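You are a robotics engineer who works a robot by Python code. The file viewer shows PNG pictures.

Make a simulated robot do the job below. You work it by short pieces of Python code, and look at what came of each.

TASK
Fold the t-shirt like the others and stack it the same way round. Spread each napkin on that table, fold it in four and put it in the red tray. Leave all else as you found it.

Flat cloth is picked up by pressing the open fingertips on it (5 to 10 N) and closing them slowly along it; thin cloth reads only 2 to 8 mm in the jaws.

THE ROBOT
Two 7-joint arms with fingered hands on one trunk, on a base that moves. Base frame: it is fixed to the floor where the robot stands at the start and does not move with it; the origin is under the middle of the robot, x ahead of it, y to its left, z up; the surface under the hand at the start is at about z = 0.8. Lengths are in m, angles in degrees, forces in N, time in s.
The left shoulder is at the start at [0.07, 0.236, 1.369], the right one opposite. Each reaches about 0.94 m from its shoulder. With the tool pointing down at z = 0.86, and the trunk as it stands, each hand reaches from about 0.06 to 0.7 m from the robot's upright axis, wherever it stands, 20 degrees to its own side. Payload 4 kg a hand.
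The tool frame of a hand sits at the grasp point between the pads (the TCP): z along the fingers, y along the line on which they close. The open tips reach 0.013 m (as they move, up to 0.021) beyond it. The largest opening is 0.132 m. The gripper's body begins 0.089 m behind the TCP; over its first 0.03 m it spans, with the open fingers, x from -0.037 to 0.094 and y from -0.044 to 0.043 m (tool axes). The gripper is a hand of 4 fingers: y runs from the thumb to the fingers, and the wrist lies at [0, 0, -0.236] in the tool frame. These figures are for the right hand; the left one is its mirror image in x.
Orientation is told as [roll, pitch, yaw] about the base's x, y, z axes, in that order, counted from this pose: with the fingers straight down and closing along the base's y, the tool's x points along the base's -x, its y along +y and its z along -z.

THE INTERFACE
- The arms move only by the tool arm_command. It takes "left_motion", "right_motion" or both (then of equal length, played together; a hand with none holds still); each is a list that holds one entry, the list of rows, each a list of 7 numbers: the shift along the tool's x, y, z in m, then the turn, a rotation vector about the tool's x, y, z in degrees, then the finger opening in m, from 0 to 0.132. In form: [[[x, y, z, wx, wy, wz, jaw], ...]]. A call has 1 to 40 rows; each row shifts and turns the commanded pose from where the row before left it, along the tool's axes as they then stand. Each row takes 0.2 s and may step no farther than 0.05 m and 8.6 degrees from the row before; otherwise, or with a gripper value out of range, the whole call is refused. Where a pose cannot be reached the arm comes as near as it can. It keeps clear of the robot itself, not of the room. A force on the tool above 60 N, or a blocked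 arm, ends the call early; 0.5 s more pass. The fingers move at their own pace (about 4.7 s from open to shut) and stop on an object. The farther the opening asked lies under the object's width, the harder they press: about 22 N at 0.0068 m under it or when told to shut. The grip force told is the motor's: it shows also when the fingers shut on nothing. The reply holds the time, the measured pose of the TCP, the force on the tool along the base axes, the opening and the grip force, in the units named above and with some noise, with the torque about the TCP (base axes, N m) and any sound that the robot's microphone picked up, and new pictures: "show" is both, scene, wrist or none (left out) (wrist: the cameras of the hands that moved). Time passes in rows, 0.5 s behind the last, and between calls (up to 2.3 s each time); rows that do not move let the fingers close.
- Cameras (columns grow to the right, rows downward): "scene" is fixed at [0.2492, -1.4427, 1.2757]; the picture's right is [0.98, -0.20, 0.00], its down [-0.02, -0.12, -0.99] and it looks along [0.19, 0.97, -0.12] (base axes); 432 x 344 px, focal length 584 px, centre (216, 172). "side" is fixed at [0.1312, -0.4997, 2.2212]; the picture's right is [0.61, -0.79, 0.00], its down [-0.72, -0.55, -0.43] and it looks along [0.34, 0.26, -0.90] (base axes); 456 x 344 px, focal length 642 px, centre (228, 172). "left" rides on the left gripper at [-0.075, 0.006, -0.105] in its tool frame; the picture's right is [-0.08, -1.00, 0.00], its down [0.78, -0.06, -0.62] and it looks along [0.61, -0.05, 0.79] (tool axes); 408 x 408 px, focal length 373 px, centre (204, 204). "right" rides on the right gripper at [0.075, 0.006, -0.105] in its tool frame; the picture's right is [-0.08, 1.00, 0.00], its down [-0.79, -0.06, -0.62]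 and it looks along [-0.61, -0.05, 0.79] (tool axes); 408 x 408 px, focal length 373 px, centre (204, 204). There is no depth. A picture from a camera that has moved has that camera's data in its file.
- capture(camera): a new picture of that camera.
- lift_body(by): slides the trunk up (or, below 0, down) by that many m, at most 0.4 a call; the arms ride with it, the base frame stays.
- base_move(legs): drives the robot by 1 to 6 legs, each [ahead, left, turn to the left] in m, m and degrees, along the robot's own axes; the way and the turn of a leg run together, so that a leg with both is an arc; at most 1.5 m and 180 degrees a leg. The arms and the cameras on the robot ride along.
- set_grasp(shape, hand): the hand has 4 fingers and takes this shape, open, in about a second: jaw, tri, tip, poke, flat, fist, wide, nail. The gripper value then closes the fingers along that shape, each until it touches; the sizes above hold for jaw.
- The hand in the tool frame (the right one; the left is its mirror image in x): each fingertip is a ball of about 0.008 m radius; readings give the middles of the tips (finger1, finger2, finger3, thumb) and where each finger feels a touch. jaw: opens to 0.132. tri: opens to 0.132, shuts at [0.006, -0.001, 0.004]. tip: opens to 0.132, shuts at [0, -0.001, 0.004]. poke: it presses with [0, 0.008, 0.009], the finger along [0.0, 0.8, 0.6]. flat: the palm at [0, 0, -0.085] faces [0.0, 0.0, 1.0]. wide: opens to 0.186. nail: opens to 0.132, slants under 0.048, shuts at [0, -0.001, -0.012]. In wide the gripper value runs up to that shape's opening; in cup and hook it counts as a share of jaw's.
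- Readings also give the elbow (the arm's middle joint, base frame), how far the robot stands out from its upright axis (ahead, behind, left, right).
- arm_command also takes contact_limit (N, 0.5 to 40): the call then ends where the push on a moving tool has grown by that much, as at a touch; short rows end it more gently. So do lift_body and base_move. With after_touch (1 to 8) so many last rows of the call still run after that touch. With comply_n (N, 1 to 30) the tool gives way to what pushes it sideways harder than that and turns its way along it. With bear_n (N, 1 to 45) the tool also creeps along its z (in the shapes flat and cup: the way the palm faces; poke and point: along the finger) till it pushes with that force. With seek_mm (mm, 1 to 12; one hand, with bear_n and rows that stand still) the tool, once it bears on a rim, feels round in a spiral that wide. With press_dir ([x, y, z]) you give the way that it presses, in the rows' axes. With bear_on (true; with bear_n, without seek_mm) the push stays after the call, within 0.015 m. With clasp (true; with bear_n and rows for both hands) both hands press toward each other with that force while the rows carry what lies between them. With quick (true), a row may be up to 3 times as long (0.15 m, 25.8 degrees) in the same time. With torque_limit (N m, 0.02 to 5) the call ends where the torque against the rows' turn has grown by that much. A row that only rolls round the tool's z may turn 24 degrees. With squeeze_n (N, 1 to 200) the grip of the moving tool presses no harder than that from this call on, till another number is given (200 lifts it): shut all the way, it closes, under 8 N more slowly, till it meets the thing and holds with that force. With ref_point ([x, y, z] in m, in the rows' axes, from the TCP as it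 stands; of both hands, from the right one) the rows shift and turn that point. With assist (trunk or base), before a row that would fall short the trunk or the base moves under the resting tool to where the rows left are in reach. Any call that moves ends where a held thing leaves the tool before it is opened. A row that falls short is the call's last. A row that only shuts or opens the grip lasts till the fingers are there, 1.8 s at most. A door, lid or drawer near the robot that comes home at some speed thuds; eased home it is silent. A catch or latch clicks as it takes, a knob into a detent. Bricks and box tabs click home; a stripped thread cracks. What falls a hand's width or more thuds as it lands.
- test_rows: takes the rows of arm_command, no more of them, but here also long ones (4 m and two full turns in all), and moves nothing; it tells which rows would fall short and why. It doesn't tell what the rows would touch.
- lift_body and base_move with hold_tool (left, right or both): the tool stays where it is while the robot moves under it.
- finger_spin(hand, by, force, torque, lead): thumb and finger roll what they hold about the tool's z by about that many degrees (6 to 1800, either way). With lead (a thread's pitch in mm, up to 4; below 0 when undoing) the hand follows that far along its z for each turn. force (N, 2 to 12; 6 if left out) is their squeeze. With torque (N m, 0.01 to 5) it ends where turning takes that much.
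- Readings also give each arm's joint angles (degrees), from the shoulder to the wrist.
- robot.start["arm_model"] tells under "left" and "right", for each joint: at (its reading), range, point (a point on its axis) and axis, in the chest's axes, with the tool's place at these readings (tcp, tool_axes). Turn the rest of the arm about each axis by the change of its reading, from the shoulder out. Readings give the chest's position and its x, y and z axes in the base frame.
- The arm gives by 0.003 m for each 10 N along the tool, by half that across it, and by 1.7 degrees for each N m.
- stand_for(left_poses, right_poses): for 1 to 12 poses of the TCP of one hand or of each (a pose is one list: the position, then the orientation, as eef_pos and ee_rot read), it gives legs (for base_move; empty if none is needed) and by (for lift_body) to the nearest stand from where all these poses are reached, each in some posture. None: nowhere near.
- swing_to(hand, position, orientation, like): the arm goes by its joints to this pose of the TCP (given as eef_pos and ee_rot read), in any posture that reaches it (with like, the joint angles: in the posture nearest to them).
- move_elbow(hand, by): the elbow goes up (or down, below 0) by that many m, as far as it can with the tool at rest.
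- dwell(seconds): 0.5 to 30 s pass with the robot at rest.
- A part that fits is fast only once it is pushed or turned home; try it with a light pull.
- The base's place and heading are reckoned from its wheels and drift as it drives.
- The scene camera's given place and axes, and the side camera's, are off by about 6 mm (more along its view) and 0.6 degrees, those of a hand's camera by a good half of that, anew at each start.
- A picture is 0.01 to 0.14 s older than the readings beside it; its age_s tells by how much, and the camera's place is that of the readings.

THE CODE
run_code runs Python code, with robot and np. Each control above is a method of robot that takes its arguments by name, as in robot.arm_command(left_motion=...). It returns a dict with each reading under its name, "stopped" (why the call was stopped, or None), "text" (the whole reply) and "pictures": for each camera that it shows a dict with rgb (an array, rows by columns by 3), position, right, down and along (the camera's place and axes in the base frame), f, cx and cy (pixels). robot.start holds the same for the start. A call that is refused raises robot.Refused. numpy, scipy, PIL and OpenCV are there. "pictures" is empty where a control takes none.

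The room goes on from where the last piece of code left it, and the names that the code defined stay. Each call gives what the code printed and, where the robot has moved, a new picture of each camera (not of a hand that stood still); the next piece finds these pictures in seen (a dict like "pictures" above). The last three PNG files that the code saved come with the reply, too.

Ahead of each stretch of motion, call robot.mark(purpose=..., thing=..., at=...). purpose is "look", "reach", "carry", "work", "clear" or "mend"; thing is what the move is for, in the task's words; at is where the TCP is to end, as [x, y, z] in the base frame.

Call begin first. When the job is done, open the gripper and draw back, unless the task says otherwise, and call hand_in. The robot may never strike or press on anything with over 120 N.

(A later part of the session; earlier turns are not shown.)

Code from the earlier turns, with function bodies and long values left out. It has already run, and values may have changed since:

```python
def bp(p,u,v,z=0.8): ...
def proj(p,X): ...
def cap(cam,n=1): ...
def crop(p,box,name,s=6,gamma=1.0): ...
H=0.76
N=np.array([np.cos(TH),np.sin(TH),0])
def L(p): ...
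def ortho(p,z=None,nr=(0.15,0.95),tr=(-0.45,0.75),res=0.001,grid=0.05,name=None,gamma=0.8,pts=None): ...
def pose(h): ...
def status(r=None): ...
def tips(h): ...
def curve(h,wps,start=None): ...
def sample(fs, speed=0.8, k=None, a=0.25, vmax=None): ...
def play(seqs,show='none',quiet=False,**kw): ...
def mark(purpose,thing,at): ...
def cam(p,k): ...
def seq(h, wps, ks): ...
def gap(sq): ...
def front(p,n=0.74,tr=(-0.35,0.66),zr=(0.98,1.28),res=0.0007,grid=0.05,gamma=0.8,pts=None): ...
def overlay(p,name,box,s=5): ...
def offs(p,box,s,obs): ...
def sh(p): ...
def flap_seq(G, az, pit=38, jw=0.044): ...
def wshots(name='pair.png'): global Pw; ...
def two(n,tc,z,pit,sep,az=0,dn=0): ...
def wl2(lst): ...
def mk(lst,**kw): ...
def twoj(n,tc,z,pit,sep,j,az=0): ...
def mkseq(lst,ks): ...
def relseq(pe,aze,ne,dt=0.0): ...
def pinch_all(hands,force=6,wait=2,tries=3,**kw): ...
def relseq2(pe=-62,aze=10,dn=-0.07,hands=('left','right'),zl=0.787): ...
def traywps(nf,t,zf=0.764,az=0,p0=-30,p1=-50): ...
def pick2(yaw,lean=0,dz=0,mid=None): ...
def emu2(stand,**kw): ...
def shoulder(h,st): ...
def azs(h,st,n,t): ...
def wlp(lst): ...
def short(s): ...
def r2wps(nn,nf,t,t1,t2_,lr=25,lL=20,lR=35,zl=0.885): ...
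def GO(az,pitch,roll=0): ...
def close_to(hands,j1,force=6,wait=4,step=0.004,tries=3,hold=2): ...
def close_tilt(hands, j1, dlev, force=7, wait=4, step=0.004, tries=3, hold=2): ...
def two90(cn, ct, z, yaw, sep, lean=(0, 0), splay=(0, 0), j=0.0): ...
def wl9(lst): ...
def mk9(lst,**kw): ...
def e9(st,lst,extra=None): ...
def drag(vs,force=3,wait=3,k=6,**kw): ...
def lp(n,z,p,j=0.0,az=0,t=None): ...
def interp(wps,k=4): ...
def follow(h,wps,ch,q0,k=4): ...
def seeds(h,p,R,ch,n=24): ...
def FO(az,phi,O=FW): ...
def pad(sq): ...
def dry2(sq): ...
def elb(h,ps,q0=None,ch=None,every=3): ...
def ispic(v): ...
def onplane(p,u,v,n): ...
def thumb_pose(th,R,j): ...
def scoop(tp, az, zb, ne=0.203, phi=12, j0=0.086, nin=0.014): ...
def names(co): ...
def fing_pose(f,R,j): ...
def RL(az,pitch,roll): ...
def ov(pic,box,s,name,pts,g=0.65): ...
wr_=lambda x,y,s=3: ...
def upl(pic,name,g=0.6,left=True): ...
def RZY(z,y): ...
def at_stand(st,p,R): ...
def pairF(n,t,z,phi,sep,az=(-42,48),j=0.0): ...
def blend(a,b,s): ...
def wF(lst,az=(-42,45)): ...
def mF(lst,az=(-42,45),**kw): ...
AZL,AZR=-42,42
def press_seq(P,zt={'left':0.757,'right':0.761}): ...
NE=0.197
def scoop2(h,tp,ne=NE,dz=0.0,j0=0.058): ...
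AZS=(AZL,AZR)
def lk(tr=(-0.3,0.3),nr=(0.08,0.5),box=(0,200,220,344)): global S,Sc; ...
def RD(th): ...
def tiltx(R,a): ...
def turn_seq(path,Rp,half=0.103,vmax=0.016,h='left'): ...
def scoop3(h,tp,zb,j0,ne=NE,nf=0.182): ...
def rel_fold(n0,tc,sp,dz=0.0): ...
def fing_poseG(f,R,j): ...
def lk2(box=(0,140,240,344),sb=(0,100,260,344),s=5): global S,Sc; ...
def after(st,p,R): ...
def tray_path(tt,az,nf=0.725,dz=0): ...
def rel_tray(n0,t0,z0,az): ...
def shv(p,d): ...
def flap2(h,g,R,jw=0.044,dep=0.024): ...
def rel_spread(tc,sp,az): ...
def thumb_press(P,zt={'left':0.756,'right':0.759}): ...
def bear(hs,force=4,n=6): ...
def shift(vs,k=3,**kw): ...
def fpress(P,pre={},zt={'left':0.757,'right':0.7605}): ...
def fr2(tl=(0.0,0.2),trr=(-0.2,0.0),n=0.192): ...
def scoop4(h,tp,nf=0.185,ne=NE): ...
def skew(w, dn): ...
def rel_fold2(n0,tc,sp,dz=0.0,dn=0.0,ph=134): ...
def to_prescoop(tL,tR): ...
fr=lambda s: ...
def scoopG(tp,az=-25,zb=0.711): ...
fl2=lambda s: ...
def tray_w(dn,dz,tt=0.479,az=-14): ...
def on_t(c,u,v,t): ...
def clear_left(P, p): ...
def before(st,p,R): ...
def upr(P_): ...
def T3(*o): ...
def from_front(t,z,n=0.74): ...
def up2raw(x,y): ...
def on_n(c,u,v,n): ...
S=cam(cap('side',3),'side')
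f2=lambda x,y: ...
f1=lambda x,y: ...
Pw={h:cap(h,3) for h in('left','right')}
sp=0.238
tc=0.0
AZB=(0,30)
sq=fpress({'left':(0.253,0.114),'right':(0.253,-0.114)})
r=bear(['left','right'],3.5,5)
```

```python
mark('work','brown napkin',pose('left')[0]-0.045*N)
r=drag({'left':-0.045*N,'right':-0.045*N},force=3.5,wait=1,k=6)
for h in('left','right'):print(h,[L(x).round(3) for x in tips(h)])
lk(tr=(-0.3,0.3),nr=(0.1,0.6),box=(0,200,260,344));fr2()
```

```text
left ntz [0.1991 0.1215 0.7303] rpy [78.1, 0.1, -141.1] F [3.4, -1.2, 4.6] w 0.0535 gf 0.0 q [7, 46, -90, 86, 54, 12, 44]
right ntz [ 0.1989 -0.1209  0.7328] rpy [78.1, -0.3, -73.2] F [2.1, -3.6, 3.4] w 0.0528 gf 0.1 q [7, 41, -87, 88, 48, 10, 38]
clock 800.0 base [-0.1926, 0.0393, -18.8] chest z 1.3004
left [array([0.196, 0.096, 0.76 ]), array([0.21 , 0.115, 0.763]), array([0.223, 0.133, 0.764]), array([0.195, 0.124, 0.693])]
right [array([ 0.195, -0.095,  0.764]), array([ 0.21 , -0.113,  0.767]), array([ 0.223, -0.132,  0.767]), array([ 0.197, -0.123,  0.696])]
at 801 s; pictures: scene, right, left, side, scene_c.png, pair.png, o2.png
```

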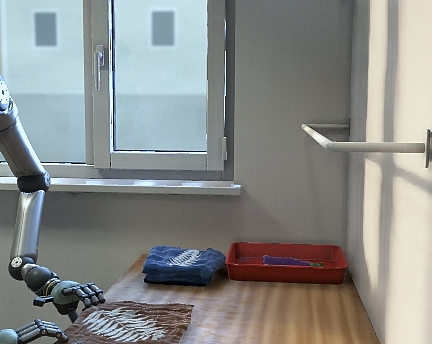

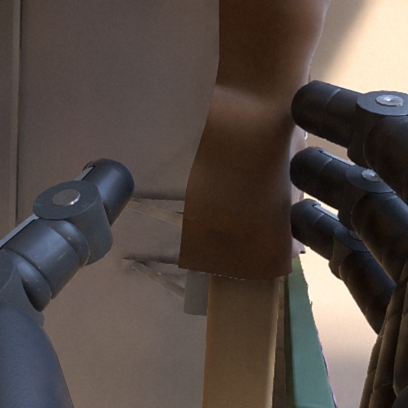

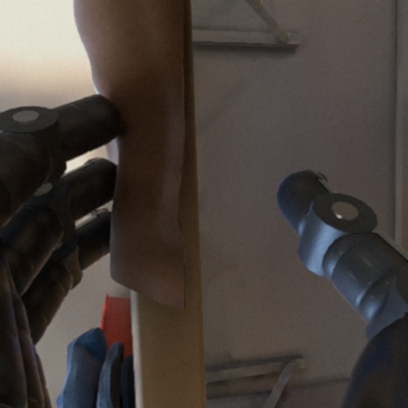

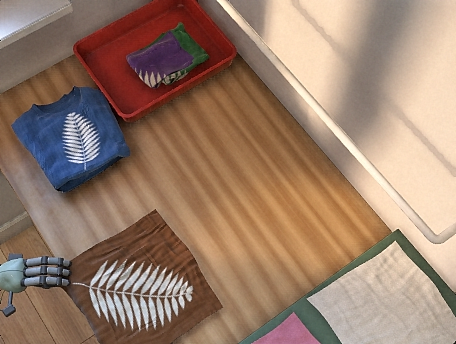

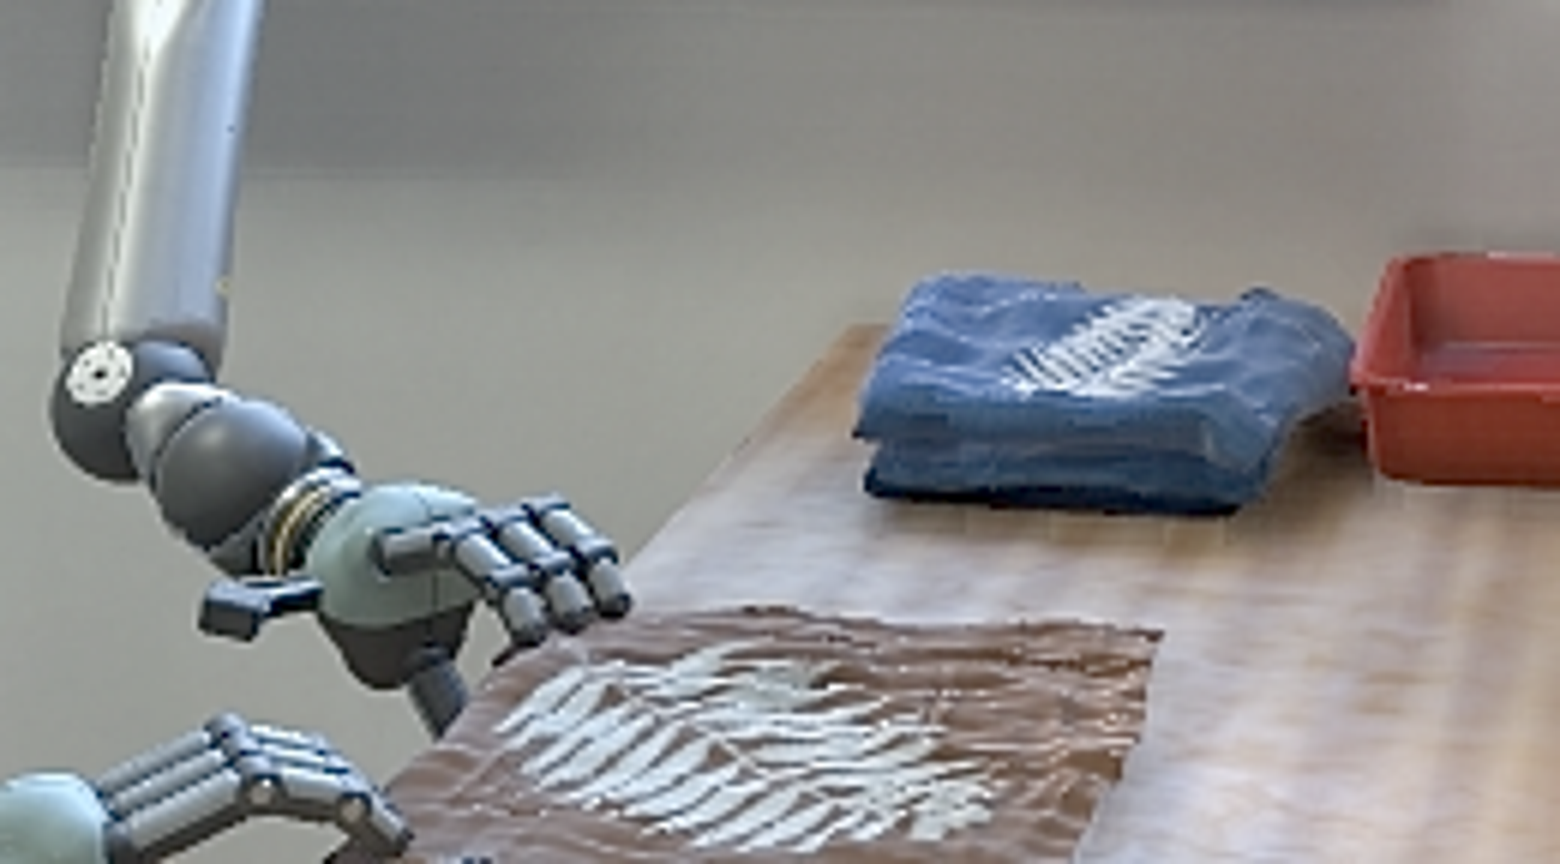

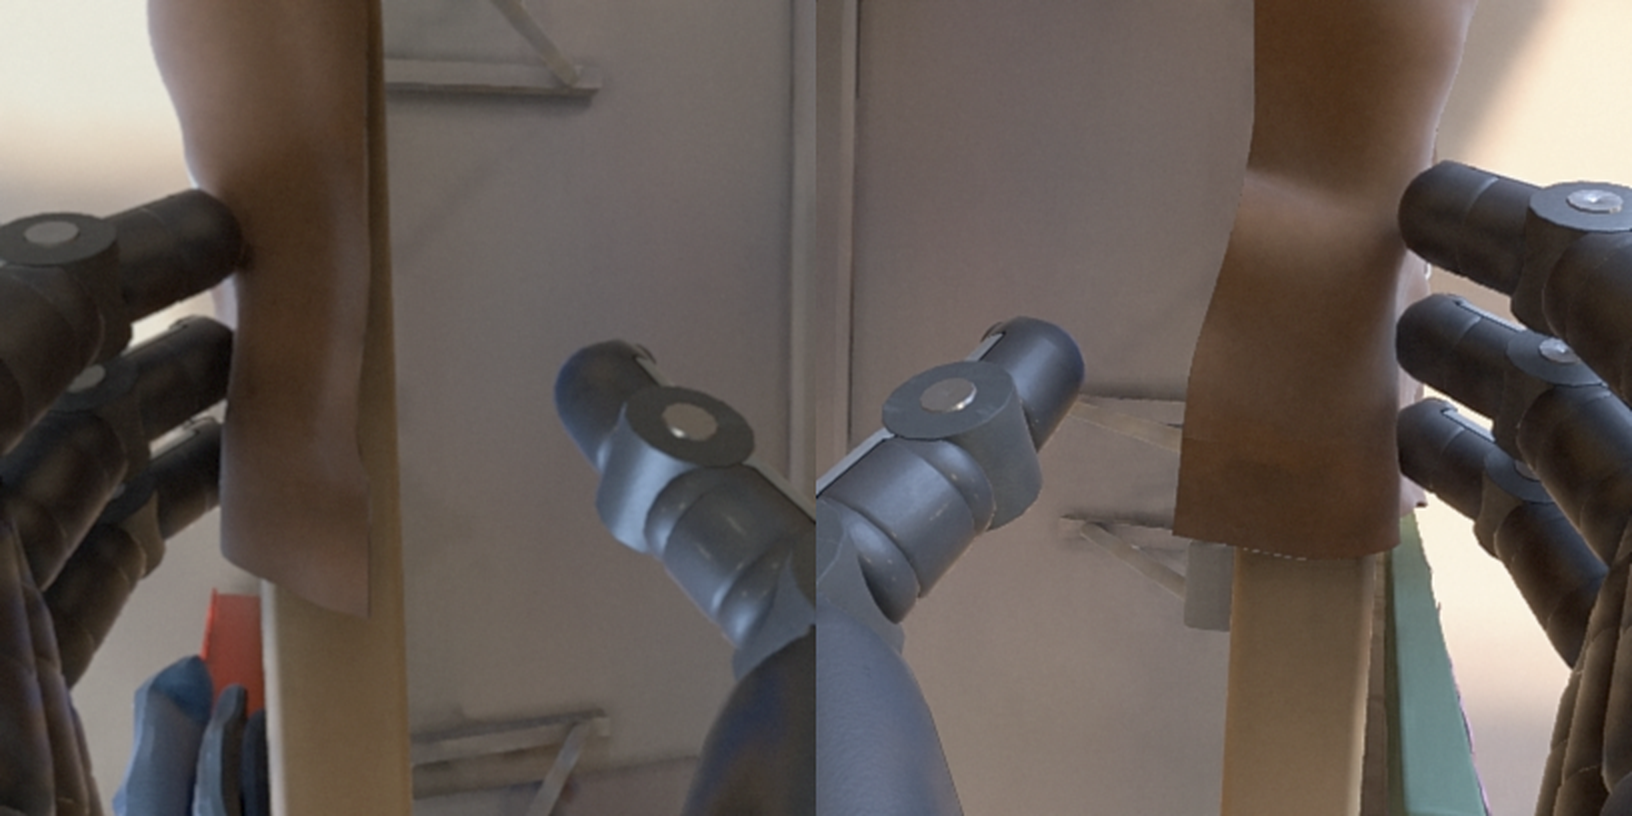

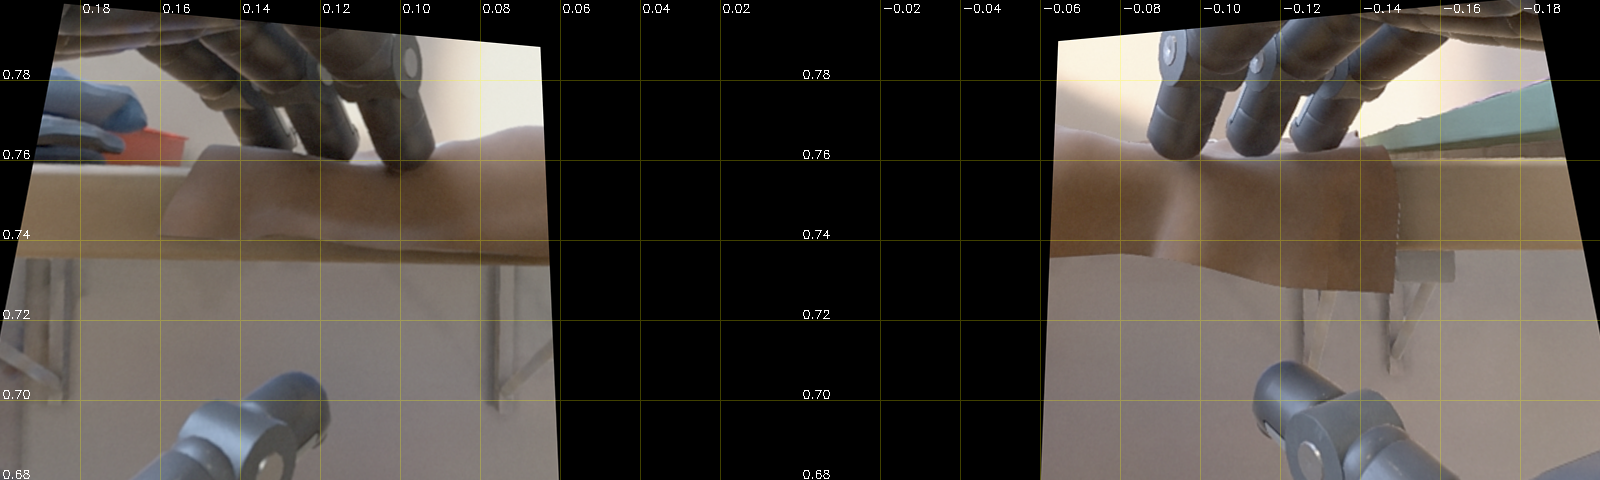

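```python
tL,tR=0.121,-0.117
sq={'left':scoop4('left',tL,nf=0.188,ne=0.2),'right':scoop4('right',tR,nf=0.187,ne=0.2)}
mark('reach','brown napkin',sq['left'][-1][0])
if dry2(sq): r=play(sq)
Pw={h:cap(h,2) for h in('left','right')};upr(Pw)
Sc=cam(cap('scene',3),'scene');crop(Sc,(0,240,200,344),'scene_c.png',7,0.65)
```

```text
15 every row is in reach
left 
left ntz [0.1875 0.1236 0.7735] rpy [80.6, -8.0, -148.7] F [2.1, -0.7, -2.9] w 0.0215 gf 0.1 q [9, 54, -90, 94, 48, 19, 50]
right ntz [ 0.1879 -0.1196  0.7741] rpy [80.9, 8.0, -65.7] F [1.0, -3.4, -1.5] w 0.0224 gf 0.0 q [9, 49, -87, 95, 42, 16, 45]
clock 805.0 base [-0.1926, 0.0393, -18.8] chest z 1.3006
at 805 s; pictures: scene, right, left, side, pair.png, scene_c.png
```

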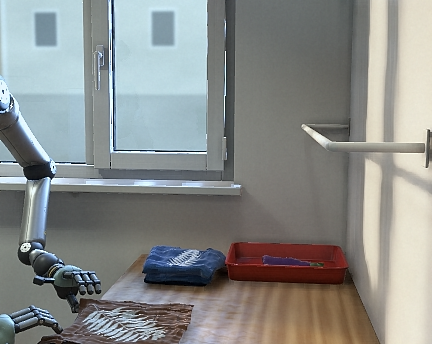

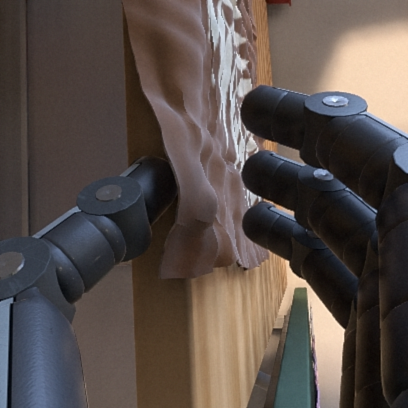

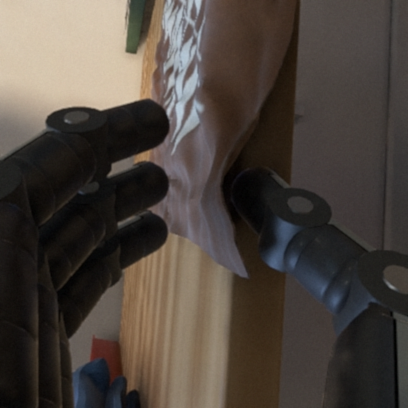

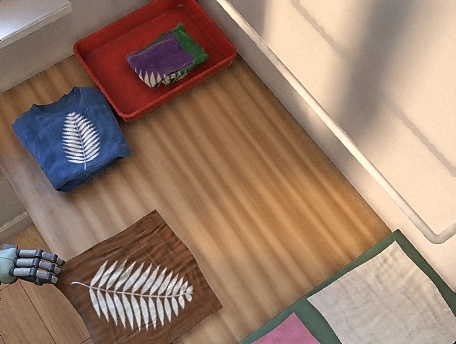

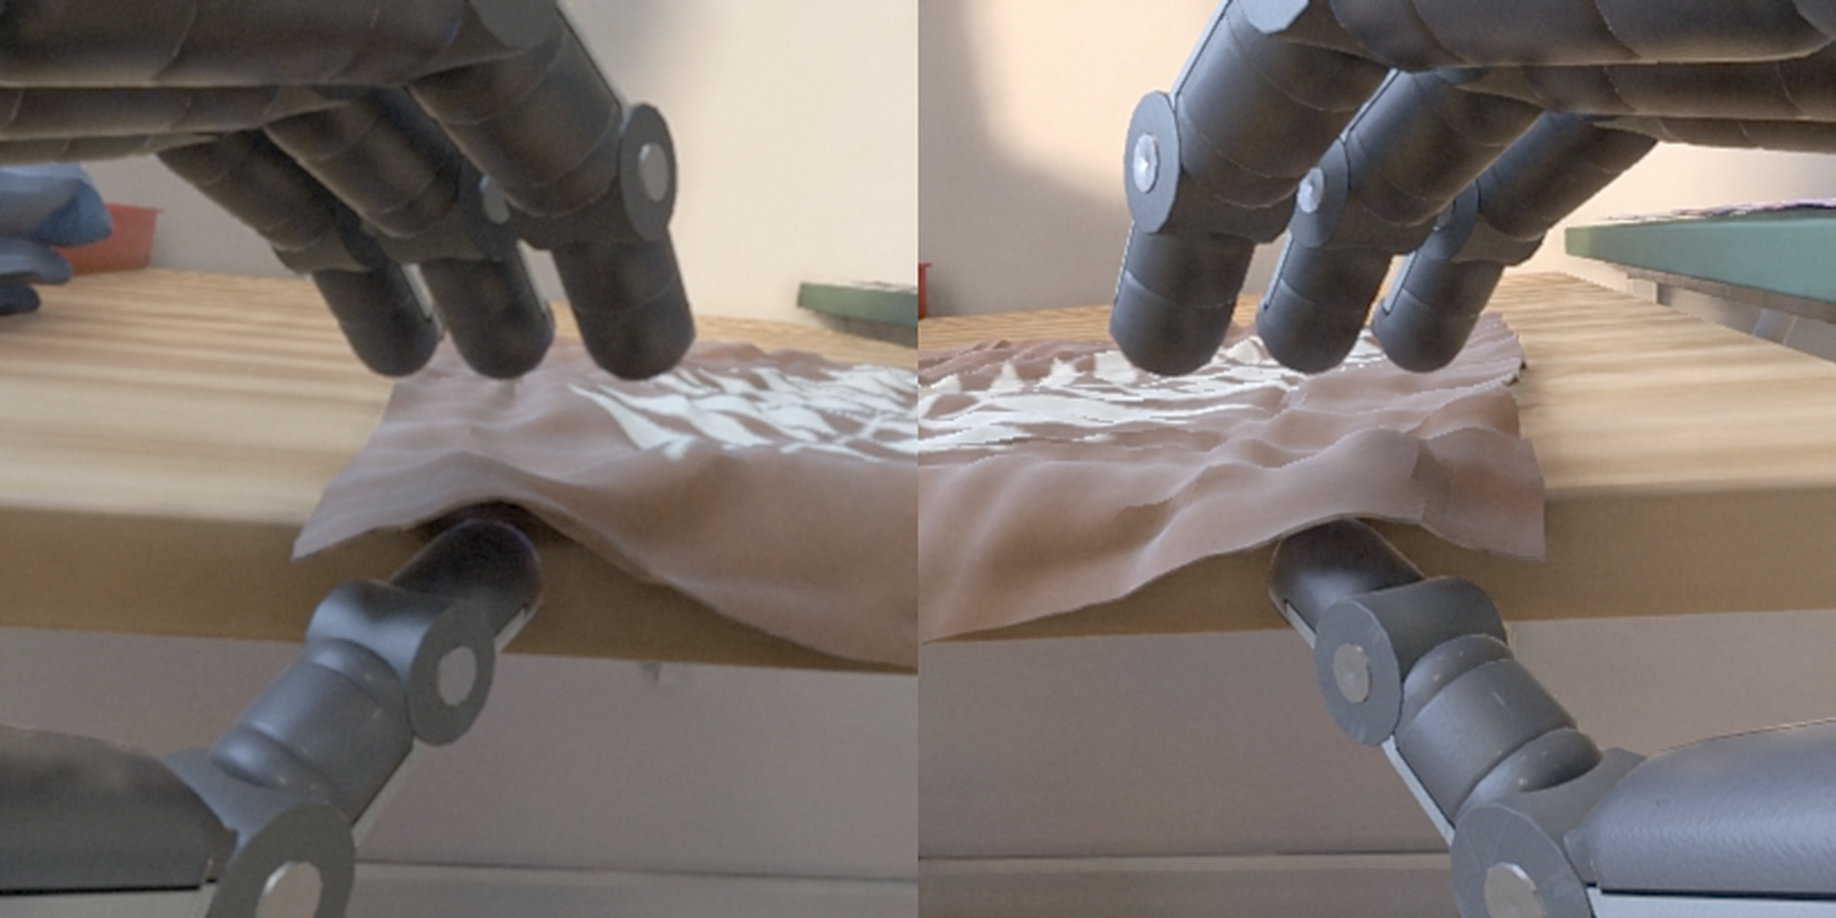

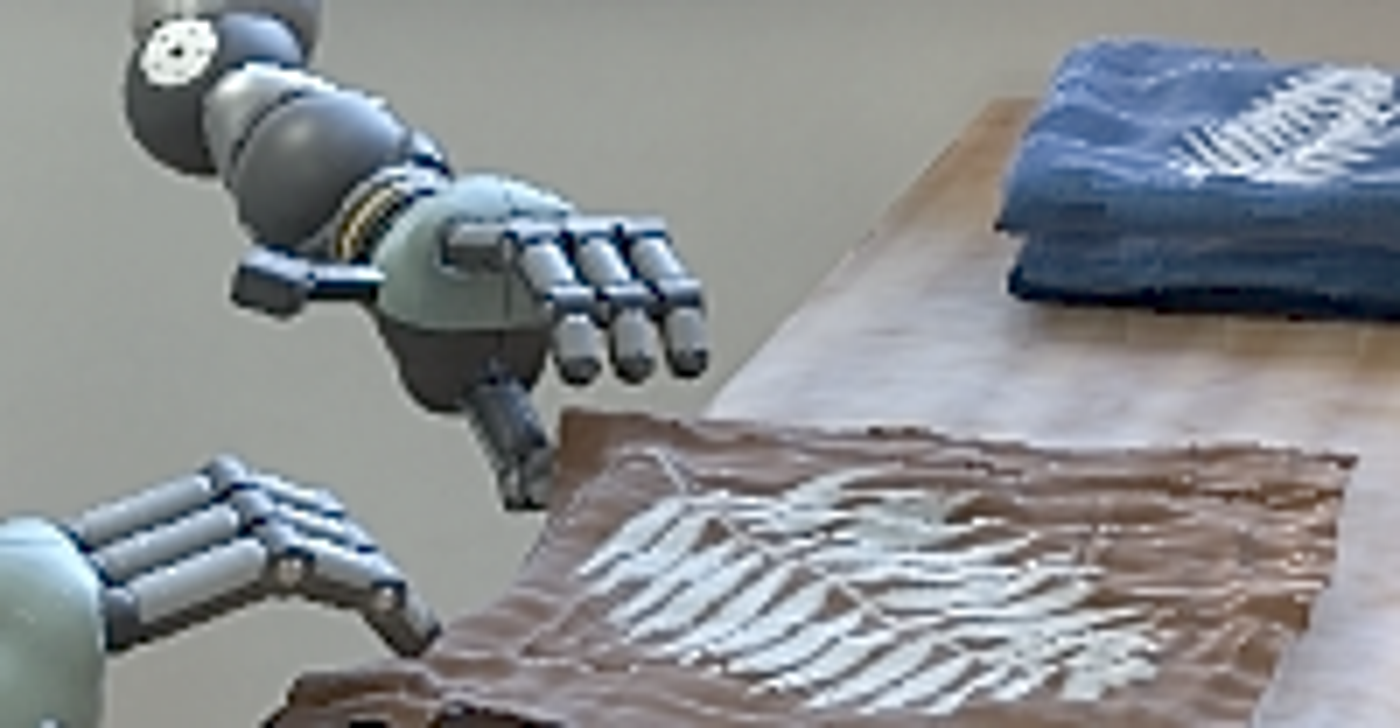

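```python
S=cam(cap('side',3),'side');ortho(S,name='o_side.png',tr=(-0.3,0.3),nr=(0.1,0.6),gamma=0.65,res=0.0005)
tc=0.002;sp=0.243
w=wF([(0.188,tc,0.77,12,sp,0)]*2,AZS)
mark('reach','brown napkin',w['left'][0][0])
r=play({h:seq(h,w[h],[5,3]) for h in w},squeeze_n=8)
Pw={h:cap(h,2) for h in('left','right')};upr(Pw)
```

```text
left ntz [0.1879 0.1228 0.77  ] rpy [81.3, -8.0, -148.7] F [2.1, -0.7, -1.6] w 0.0 gf 8.2 q [8, 53, -90, 93, 49, 20, 51]
right ntz [ 0.1877 -0.1195  0.7704] rpy [80.9, 8.1, -66.2] F [1.1, -3.2, -0.6] w 0.0 gf 7.6 q [8, 48, -87, 94, 42, 16, 45]
clock 807.2 base [-0.1926, 0.0393, -18.8] chest z 1.3007
at 807 s; pictures: scene, right, left, side, o_side.png, pair.png
```

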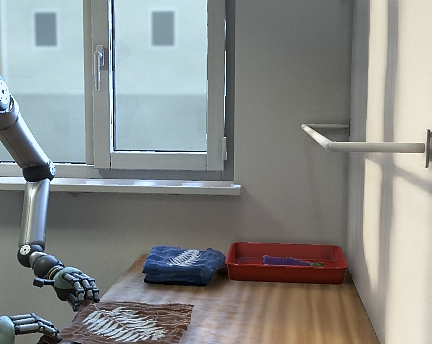

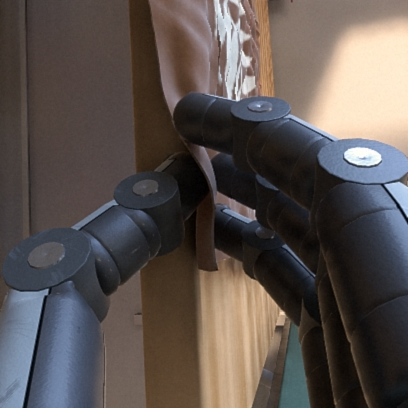

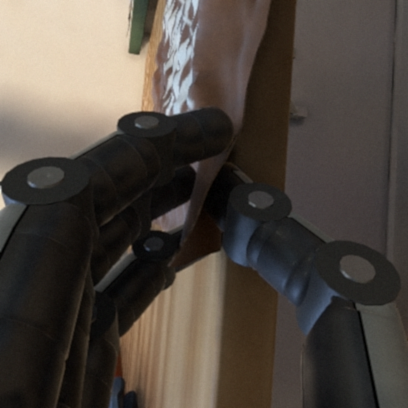

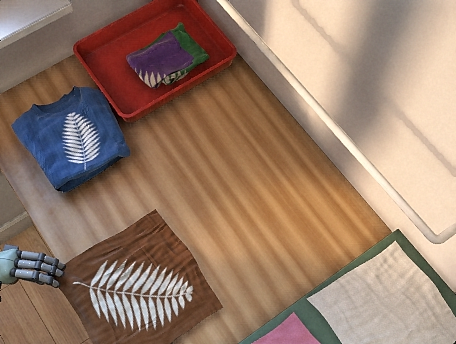

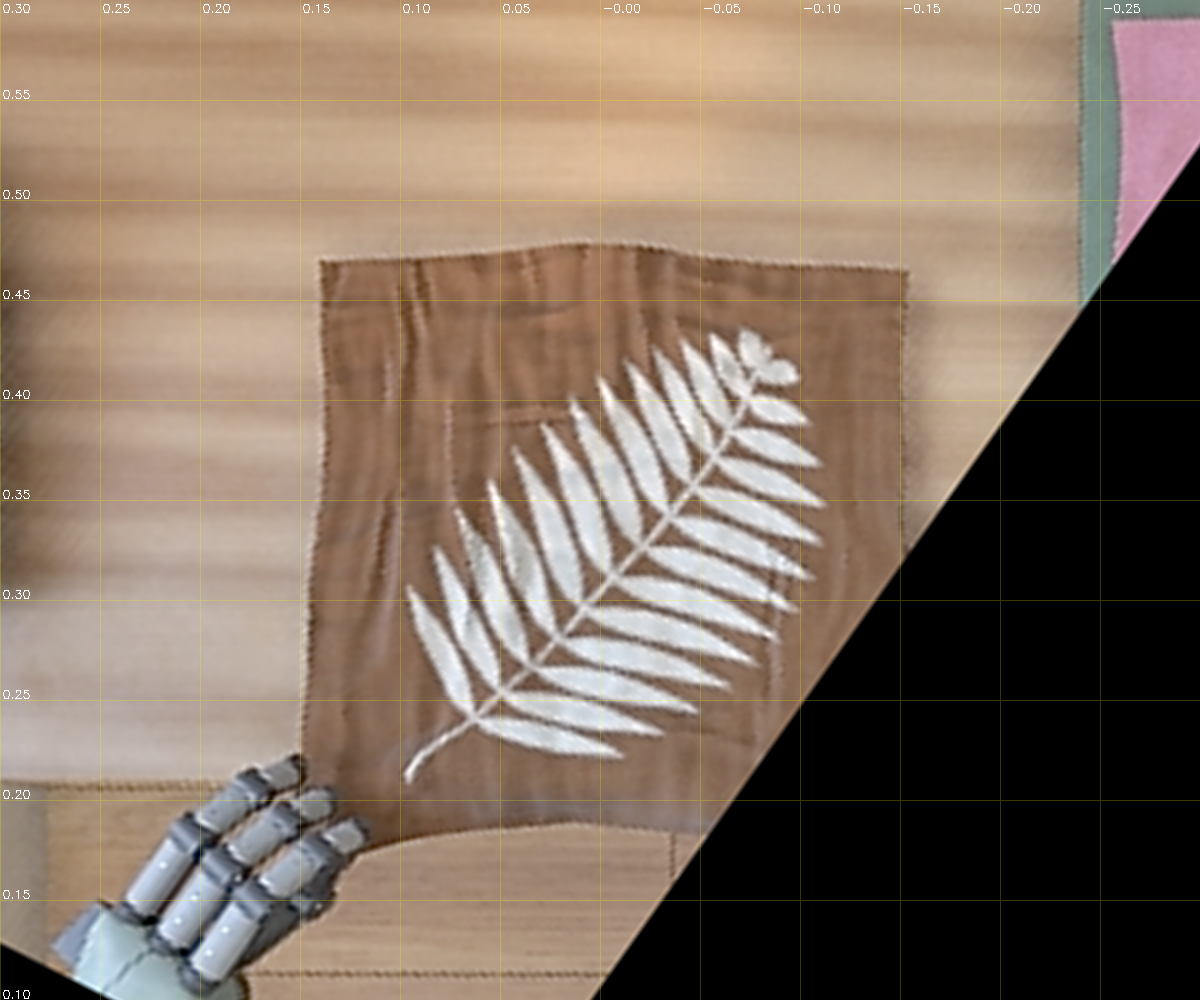

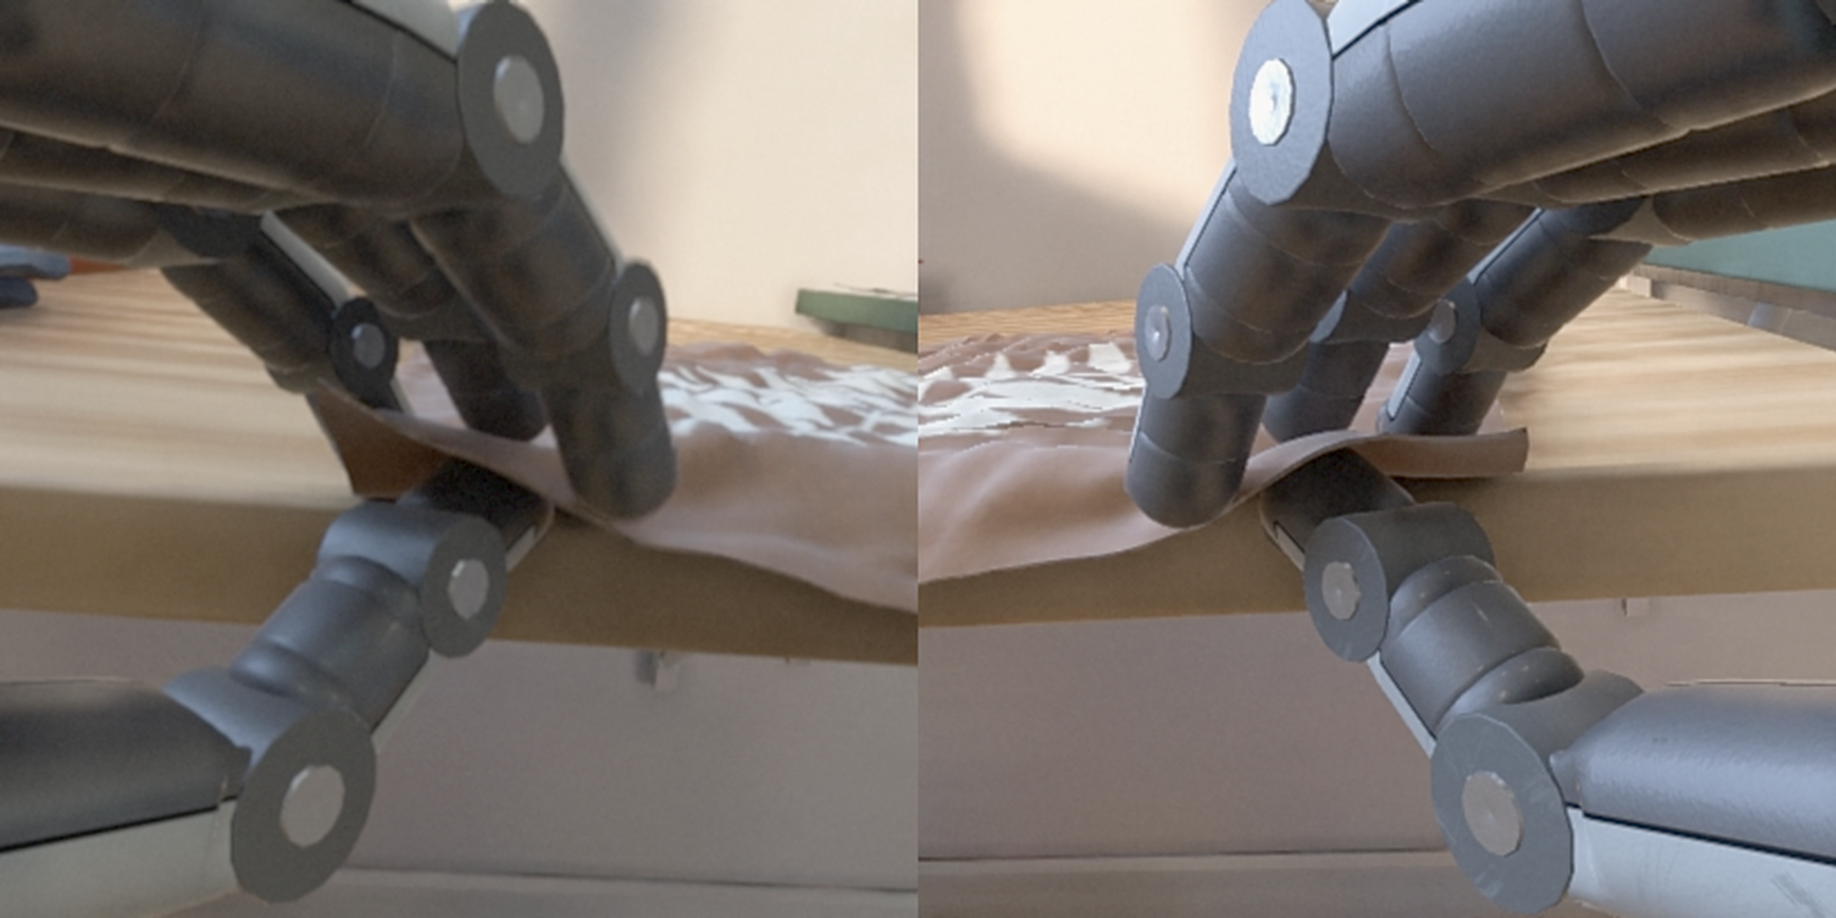

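```python
sp=0.241
fold1=[(0.175,.805,26),(0.153,.852,50),(0.149,.873,64),(0.168,.882,80),(0.213,.878,100),(0.258,.85,122)]
sq=mF([(n,tc,z,ph,sp) for n,z,ph in fold1],AZS,vmax=0.02)
mark('work','brown napkin',sq['left'][-1][0])
if dry2(sq): r=play(sq)
lk(tr=(-0.3,0.3),nr=(0.1,0.6),box=(0,200,260,344))
```

```text
19 every row is in reach
left 
left ntz [0.2584 0.1227 0.8498] rpy [-40.0, -34.4, -82.0] F [2.1, 1.2, -1.8] w 0.0 gf 7.9 q [61, 43, -83, 75, -73, 34, 131]
right ntz [ 0.2585 -0.1181  0.85  ] rpy [-39.8, 34.5, -132.5] F [-0.5, 0.5, -1.3] w 0.0 gf 7.9 q [61, 35, -82, 73, -72, 32, 135]
clock 811.6 base [-0.1926, 0.0393, -18.8] chest z 1.3011
at 812 s; pictures: scene, right, left, side, o_side.png, scene_c.png, pair.png
```

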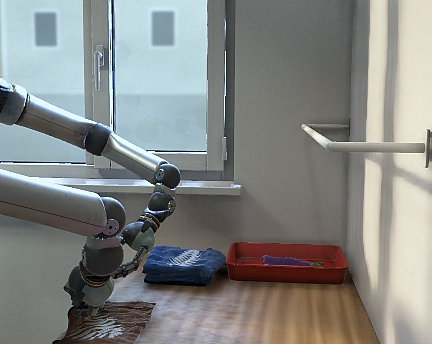

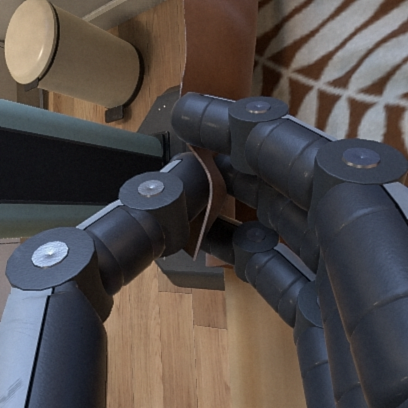

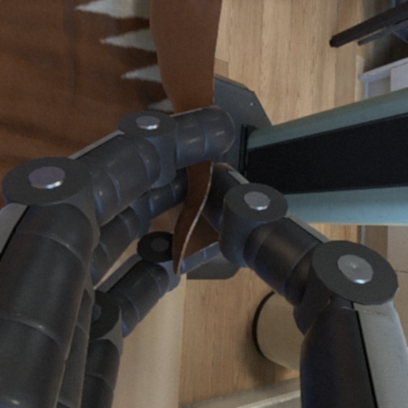

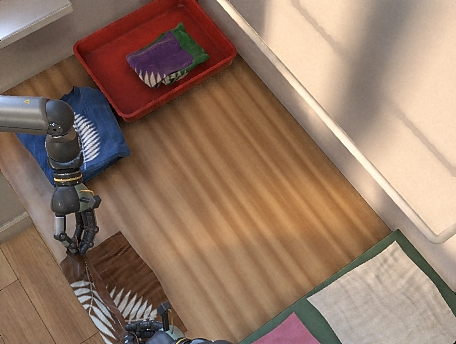

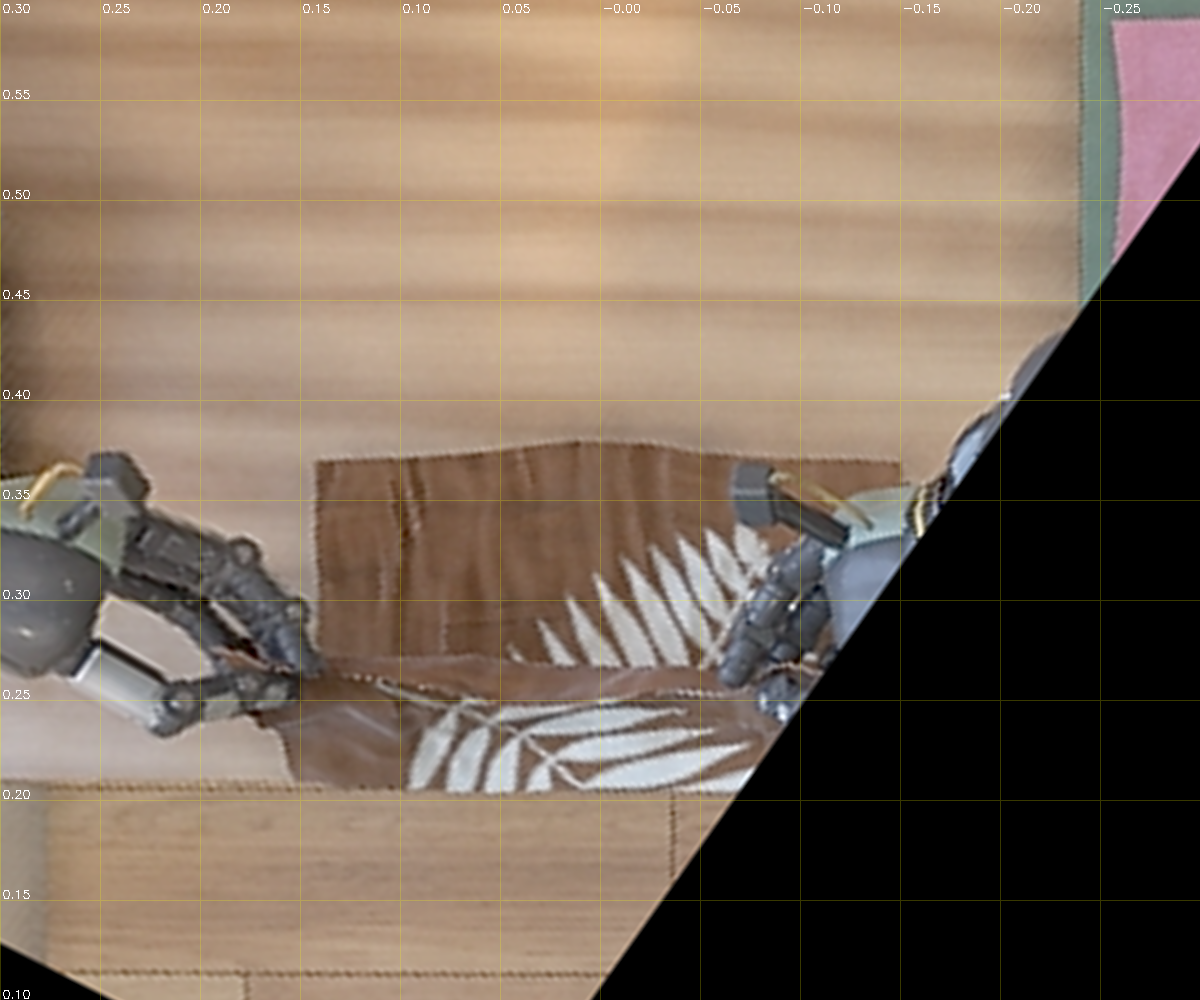

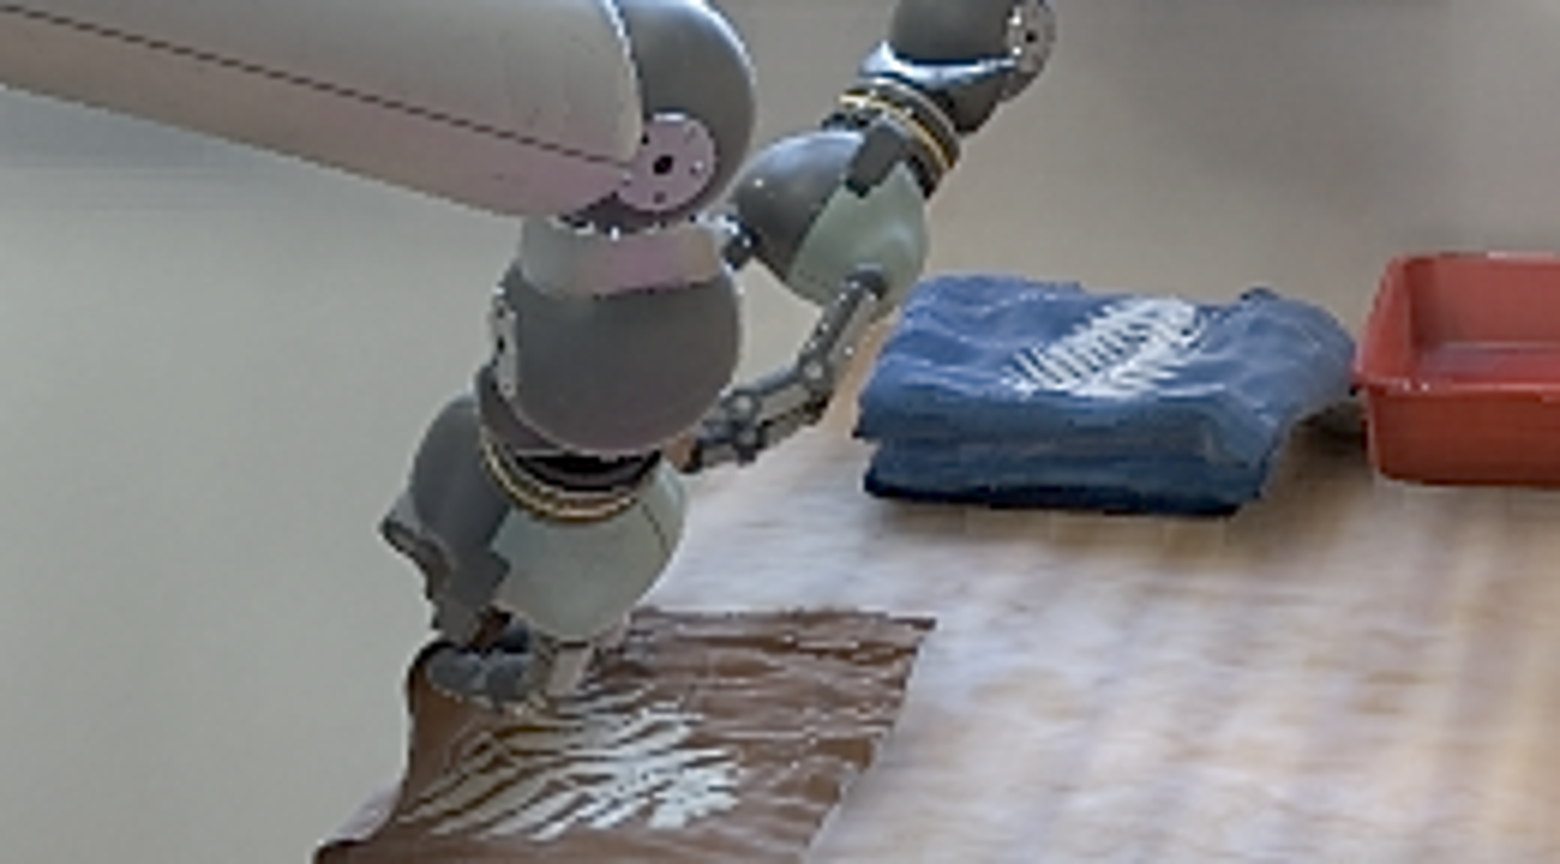

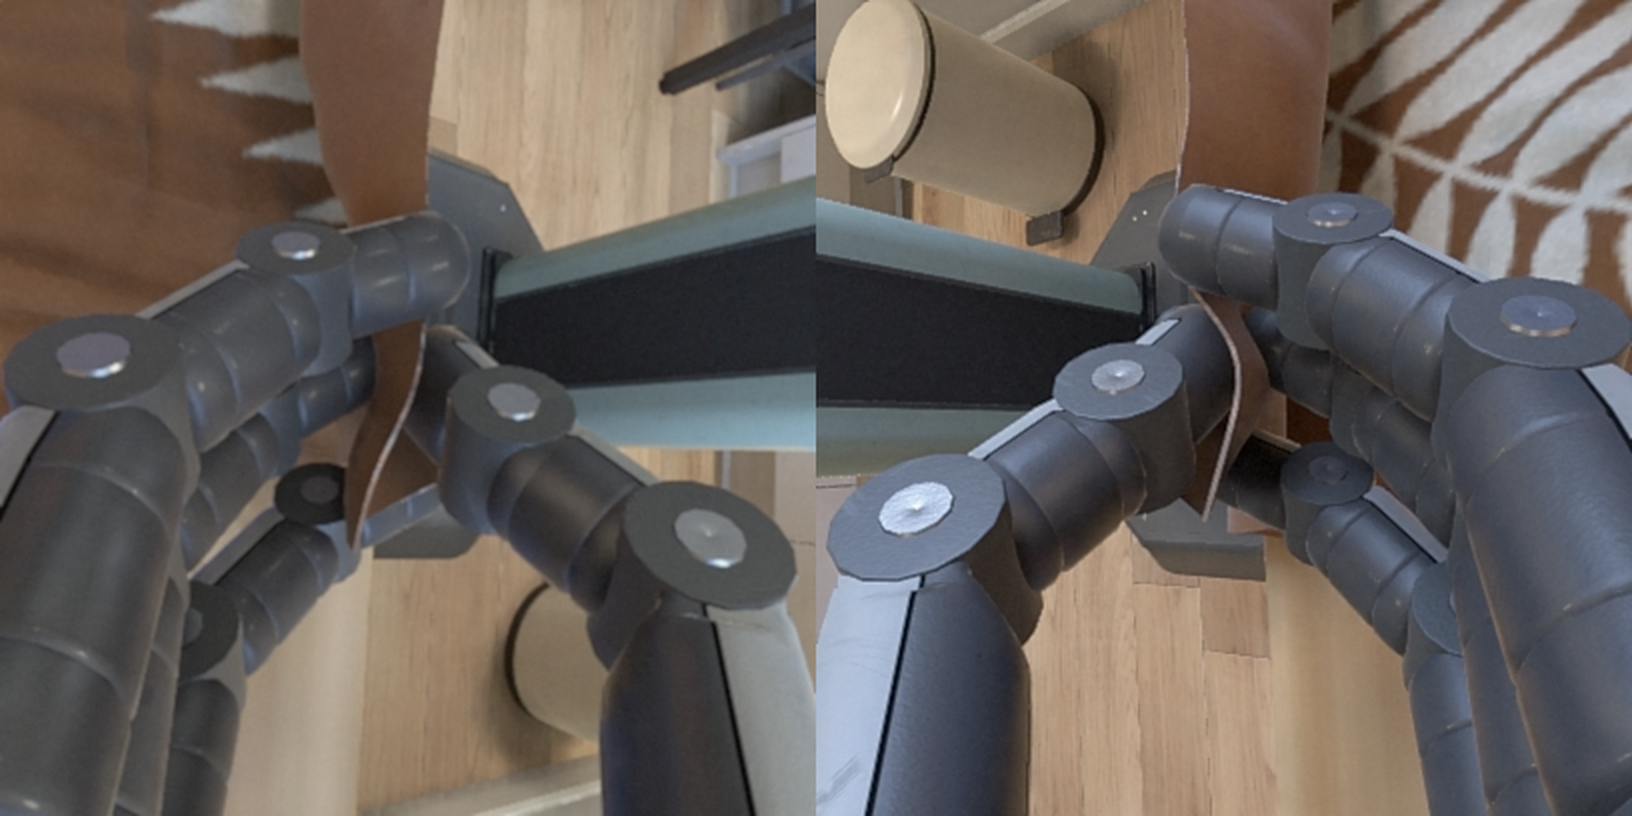

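```python
tc=-0.012;n0=0.331;dn=-0.003
w=skew(wF([(0.30,tc*0.7,0.822,131,sp),(n0,tc,0.801,134,sp)],AZS),dn)
sq=sample({h:curve(h,w[h])[0] for h in w},vmax=0.016)
mark('work','brown napkin',sq['left'][-1][0])
if dry2(sq): r=play(sq)
lk(tr=(-0.3,0.3),nr=(0.1,0.5),box=(0,200,260,344))
```

```text
7 every row is in reach
left 
left ntz [0.3295 0.1081 0.8016] rpy [-52.7, -28.6, -74.7] F [2.3, 1.0, -1.8] w 0.0 gf 8.1 q [68, 10, -136, 23, -49, 89, 141]
right ntz [ 0.3324 -0.1331  0.8004] rpy [-52.6, 28.8, -139.2] F [-0.9, 0.8, -1.6] w 0.0 gf 7.9 q [66, 4, -140, 16, -38, 93, 151]
clock 814.2 base [-0.1926, 0.0393, -18.8] chest z 1.3009
at 815 s; pictures: scene, right, left, side, o_side.png, scene_c.png, pair.png
```

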